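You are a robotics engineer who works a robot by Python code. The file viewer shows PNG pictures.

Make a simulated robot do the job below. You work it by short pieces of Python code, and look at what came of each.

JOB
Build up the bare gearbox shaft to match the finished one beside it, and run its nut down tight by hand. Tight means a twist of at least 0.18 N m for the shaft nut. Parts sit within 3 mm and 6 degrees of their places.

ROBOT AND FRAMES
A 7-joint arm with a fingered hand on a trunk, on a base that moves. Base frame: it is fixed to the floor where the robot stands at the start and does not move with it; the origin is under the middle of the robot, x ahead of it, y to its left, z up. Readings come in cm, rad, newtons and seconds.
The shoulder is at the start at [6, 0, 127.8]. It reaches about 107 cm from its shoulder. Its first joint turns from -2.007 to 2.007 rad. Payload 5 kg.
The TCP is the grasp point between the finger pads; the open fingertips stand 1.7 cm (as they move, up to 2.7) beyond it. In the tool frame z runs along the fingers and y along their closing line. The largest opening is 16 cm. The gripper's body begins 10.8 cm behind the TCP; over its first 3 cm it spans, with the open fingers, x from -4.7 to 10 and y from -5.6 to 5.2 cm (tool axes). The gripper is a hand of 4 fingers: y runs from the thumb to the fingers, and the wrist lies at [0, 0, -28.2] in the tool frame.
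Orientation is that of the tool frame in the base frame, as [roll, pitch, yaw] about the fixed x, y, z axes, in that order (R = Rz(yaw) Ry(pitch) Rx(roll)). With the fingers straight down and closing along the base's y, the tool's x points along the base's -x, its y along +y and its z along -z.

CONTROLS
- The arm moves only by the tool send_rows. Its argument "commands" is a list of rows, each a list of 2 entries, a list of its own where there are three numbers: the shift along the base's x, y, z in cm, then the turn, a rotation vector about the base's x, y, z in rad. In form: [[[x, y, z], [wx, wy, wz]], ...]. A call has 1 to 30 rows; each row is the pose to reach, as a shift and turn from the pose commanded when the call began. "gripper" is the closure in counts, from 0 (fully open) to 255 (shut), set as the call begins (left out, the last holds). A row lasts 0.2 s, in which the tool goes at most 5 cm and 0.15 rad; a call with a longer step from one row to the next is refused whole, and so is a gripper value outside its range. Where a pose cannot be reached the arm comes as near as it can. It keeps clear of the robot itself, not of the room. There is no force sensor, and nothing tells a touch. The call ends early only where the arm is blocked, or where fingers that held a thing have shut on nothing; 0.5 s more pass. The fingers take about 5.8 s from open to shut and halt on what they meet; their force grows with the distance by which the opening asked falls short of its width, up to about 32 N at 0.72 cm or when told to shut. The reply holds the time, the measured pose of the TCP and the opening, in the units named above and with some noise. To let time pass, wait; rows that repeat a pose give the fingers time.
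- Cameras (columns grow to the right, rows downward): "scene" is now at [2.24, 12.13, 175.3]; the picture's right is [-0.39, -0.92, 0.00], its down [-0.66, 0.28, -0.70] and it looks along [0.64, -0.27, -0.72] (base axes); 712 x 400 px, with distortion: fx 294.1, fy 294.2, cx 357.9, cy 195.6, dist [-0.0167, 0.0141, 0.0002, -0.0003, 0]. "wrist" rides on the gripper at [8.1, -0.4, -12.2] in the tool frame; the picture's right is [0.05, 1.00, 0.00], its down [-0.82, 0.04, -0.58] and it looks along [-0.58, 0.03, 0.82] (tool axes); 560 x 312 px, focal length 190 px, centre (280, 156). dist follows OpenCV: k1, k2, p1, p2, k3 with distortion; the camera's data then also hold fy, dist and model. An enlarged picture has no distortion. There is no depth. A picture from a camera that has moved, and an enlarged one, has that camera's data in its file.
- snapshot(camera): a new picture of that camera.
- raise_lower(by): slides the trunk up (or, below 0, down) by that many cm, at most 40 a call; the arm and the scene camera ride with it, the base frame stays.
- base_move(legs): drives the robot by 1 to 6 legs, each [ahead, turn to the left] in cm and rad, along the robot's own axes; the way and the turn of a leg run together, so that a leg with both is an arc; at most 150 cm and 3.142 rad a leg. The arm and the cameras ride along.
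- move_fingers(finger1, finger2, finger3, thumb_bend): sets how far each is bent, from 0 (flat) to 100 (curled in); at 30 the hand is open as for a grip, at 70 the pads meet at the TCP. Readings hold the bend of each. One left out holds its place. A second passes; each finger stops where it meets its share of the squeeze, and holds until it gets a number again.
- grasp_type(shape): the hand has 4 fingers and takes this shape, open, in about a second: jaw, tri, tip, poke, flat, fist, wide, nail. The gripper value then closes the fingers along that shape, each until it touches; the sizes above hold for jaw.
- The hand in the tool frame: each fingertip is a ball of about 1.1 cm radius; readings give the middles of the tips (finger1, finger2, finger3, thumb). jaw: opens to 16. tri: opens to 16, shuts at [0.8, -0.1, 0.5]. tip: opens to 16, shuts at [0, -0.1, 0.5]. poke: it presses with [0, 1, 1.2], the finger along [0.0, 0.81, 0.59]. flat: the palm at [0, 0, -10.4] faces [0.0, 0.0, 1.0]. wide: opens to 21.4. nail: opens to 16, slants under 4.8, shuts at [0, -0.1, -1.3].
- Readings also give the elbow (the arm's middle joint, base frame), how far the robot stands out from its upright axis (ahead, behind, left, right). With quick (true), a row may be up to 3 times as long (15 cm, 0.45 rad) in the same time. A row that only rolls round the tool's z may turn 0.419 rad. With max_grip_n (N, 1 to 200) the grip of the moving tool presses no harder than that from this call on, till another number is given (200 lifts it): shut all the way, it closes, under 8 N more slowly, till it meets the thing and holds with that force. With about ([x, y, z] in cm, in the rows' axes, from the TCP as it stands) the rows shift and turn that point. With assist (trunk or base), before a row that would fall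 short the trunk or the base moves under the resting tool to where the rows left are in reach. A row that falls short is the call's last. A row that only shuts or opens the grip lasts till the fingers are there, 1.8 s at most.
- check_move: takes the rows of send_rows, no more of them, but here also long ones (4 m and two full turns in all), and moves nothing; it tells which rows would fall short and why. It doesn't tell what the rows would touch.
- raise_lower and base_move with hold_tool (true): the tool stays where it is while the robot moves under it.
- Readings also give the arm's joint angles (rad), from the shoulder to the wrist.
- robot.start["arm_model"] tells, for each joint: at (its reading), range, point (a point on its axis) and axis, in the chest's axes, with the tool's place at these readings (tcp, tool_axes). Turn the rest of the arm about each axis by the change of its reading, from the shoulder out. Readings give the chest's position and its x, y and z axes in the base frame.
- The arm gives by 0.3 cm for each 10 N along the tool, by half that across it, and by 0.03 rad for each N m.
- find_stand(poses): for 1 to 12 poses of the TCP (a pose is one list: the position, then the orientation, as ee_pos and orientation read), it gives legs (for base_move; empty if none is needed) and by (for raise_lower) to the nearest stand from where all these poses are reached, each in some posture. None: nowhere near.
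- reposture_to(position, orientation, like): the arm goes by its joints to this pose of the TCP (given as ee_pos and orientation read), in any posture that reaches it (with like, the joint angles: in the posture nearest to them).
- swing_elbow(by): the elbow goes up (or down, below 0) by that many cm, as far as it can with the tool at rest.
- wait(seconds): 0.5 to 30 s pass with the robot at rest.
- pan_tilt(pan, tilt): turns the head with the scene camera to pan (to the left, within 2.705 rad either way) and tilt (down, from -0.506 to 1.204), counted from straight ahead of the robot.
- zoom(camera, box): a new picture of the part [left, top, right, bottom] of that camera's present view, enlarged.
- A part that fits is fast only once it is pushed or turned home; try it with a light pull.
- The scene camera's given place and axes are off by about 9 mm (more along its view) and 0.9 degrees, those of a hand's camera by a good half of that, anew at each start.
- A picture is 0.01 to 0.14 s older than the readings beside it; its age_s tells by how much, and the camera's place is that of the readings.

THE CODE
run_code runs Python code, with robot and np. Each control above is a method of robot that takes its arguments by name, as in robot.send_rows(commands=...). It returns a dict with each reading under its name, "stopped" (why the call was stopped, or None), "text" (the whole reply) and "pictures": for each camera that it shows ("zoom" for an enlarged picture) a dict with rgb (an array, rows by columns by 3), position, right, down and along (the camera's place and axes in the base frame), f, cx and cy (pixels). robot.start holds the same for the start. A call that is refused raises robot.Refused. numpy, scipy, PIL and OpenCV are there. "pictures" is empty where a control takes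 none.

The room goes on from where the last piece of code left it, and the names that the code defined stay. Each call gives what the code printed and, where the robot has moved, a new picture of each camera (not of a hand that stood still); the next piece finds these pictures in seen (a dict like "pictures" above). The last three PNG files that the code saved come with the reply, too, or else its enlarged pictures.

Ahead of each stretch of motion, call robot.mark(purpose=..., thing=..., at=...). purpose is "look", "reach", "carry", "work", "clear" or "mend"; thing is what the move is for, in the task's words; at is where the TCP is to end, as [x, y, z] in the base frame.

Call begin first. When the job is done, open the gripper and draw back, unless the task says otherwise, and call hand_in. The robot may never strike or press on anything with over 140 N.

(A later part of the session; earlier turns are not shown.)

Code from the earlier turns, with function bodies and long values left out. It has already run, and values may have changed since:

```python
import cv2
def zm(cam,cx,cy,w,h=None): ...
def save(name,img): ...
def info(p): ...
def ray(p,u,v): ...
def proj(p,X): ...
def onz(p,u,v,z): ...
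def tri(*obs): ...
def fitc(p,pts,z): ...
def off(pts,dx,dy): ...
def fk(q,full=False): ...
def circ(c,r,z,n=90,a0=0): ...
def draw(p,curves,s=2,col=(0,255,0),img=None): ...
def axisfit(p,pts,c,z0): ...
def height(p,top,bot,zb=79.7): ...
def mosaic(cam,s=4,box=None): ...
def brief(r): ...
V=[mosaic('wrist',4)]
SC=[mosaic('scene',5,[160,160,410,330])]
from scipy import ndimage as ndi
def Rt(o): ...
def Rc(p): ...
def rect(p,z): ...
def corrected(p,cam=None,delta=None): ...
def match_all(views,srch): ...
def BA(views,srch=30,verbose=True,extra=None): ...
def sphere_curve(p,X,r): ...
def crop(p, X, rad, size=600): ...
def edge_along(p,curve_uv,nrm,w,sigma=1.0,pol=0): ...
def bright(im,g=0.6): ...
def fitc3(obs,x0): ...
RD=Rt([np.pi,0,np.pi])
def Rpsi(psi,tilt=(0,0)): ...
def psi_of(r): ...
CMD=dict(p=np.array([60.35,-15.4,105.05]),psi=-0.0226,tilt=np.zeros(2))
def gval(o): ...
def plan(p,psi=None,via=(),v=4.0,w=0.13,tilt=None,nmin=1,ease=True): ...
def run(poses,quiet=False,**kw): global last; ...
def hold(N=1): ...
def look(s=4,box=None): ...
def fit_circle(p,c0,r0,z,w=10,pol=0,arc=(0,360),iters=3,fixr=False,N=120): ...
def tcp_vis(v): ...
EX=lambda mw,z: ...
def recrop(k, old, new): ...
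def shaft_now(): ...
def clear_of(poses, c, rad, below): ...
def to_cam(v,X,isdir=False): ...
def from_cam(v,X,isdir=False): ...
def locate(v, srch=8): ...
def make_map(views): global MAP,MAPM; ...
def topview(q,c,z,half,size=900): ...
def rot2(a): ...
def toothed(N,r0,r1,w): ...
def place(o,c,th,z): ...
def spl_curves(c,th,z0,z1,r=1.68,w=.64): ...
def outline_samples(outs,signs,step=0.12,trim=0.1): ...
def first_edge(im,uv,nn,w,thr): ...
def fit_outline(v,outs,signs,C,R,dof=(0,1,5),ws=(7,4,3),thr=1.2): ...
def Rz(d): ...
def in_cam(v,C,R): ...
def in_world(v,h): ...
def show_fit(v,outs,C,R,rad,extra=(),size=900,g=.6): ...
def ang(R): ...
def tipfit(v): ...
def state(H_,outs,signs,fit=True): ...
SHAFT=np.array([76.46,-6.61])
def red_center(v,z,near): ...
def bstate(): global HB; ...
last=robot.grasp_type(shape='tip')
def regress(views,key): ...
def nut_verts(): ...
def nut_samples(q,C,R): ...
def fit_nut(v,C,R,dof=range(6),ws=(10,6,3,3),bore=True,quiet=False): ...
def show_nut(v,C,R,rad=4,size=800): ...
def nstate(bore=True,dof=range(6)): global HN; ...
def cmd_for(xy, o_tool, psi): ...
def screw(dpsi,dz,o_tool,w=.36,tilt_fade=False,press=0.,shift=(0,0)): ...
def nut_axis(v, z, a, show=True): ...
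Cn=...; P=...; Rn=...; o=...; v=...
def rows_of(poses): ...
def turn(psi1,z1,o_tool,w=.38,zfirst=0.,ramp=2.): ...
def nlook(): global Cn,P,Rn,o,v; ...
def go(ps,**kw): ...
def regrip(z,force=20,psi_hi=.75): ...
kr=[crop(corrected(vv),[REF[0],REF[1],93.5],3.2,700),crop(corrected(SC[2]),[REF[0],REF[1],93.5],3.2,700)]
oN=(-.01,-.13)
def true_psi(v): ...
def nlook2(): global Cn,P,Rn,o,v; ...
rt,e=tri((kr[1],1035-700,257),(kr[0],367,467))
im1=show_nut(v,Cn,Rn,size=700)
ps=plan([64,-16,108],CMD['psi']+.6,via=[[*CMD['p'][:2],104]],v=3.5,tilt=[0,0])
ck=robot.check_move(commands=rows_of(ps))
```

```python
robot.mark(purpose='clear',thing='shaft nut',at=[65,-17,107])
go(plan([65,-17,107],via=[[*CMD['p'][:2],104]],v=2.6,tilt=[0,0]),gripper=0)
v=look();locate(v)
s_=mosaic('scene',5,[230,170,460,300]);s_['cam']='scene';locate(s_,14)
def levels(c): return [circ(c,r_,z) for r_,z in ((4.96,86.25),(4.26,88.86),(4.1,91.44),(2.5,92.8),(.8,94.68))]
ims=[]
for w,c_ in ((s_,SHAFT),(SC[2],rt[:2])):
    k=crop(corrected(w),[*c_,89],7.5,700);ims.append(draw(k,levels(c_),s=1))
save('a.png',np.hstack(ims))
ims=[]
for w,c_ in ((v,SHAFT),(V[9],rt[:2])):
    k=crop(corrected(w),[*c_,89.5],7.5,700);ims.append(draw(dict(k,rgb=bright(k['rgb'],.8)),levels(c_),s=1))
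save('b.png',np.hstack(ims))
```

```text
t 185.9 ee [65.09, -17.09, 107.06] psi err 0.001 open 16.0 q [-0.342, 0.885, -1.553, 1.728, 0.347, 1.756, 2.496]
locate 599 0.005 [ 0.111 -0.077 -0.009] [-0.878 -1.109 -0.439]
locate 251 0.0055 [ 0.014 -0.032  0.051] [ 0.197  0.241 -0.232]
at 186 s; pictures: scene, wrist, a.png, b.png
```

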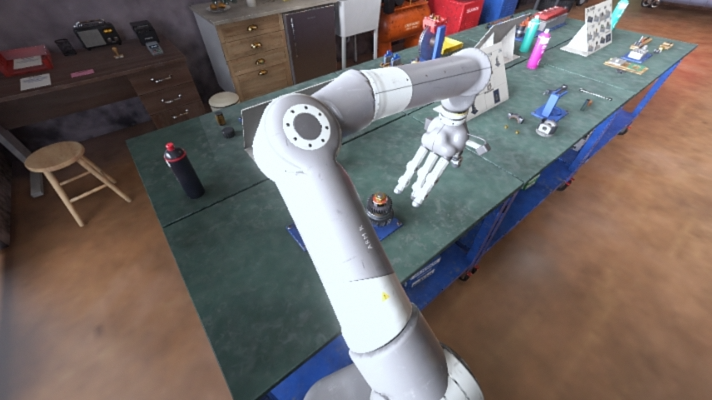

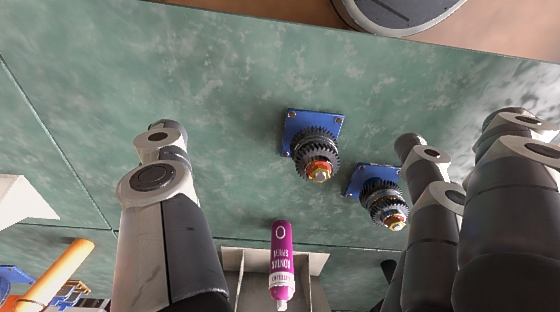

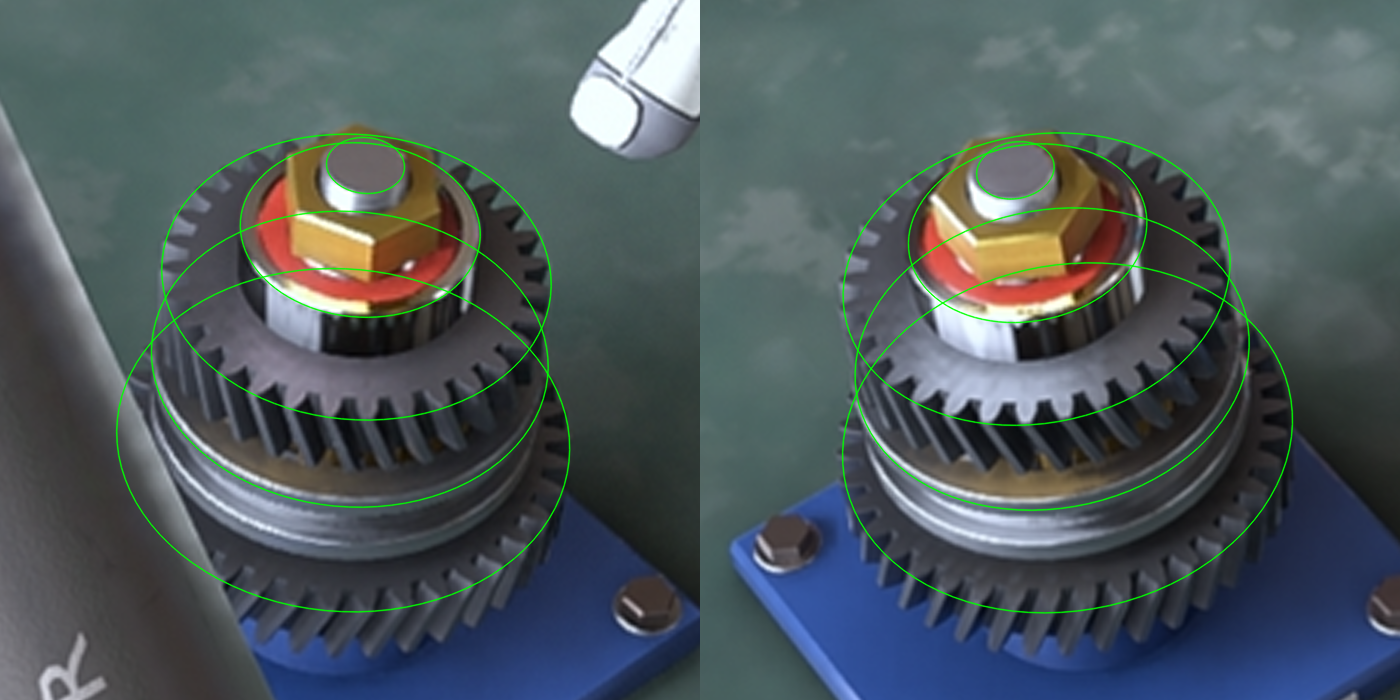

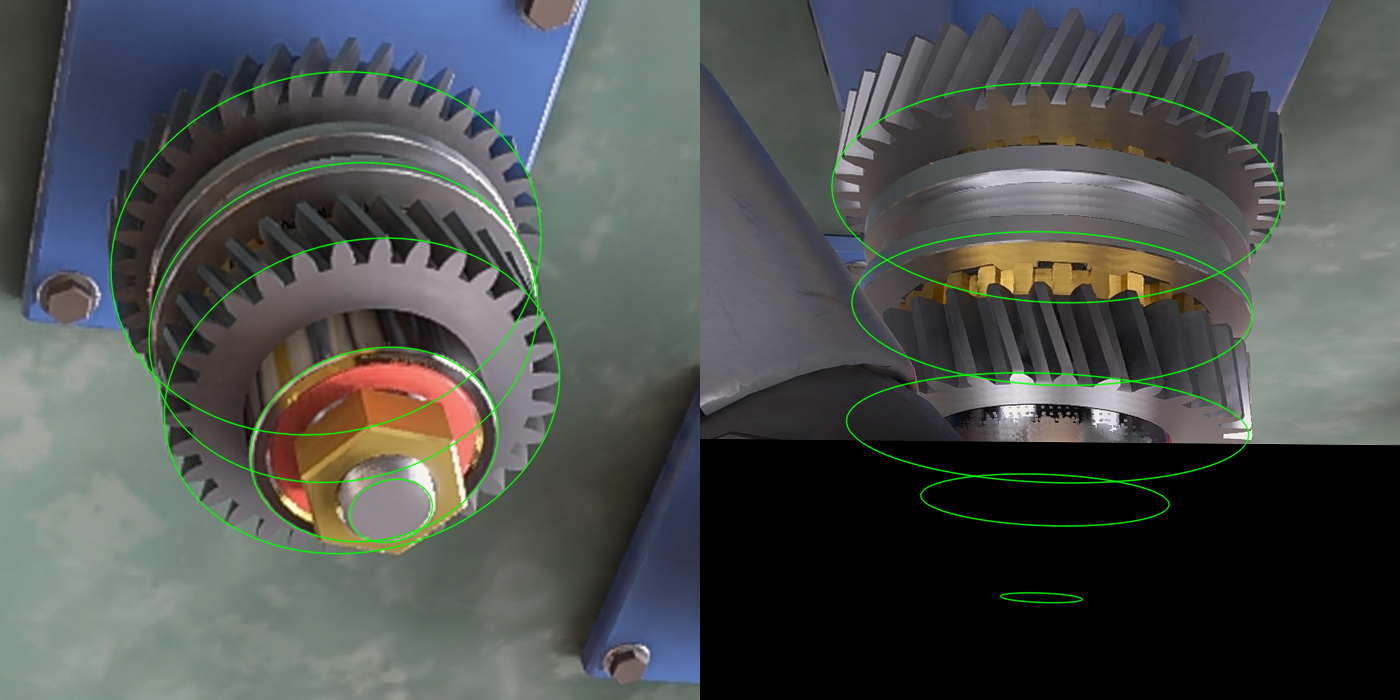

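Request:
hand_in()

```text
Handed in.
```

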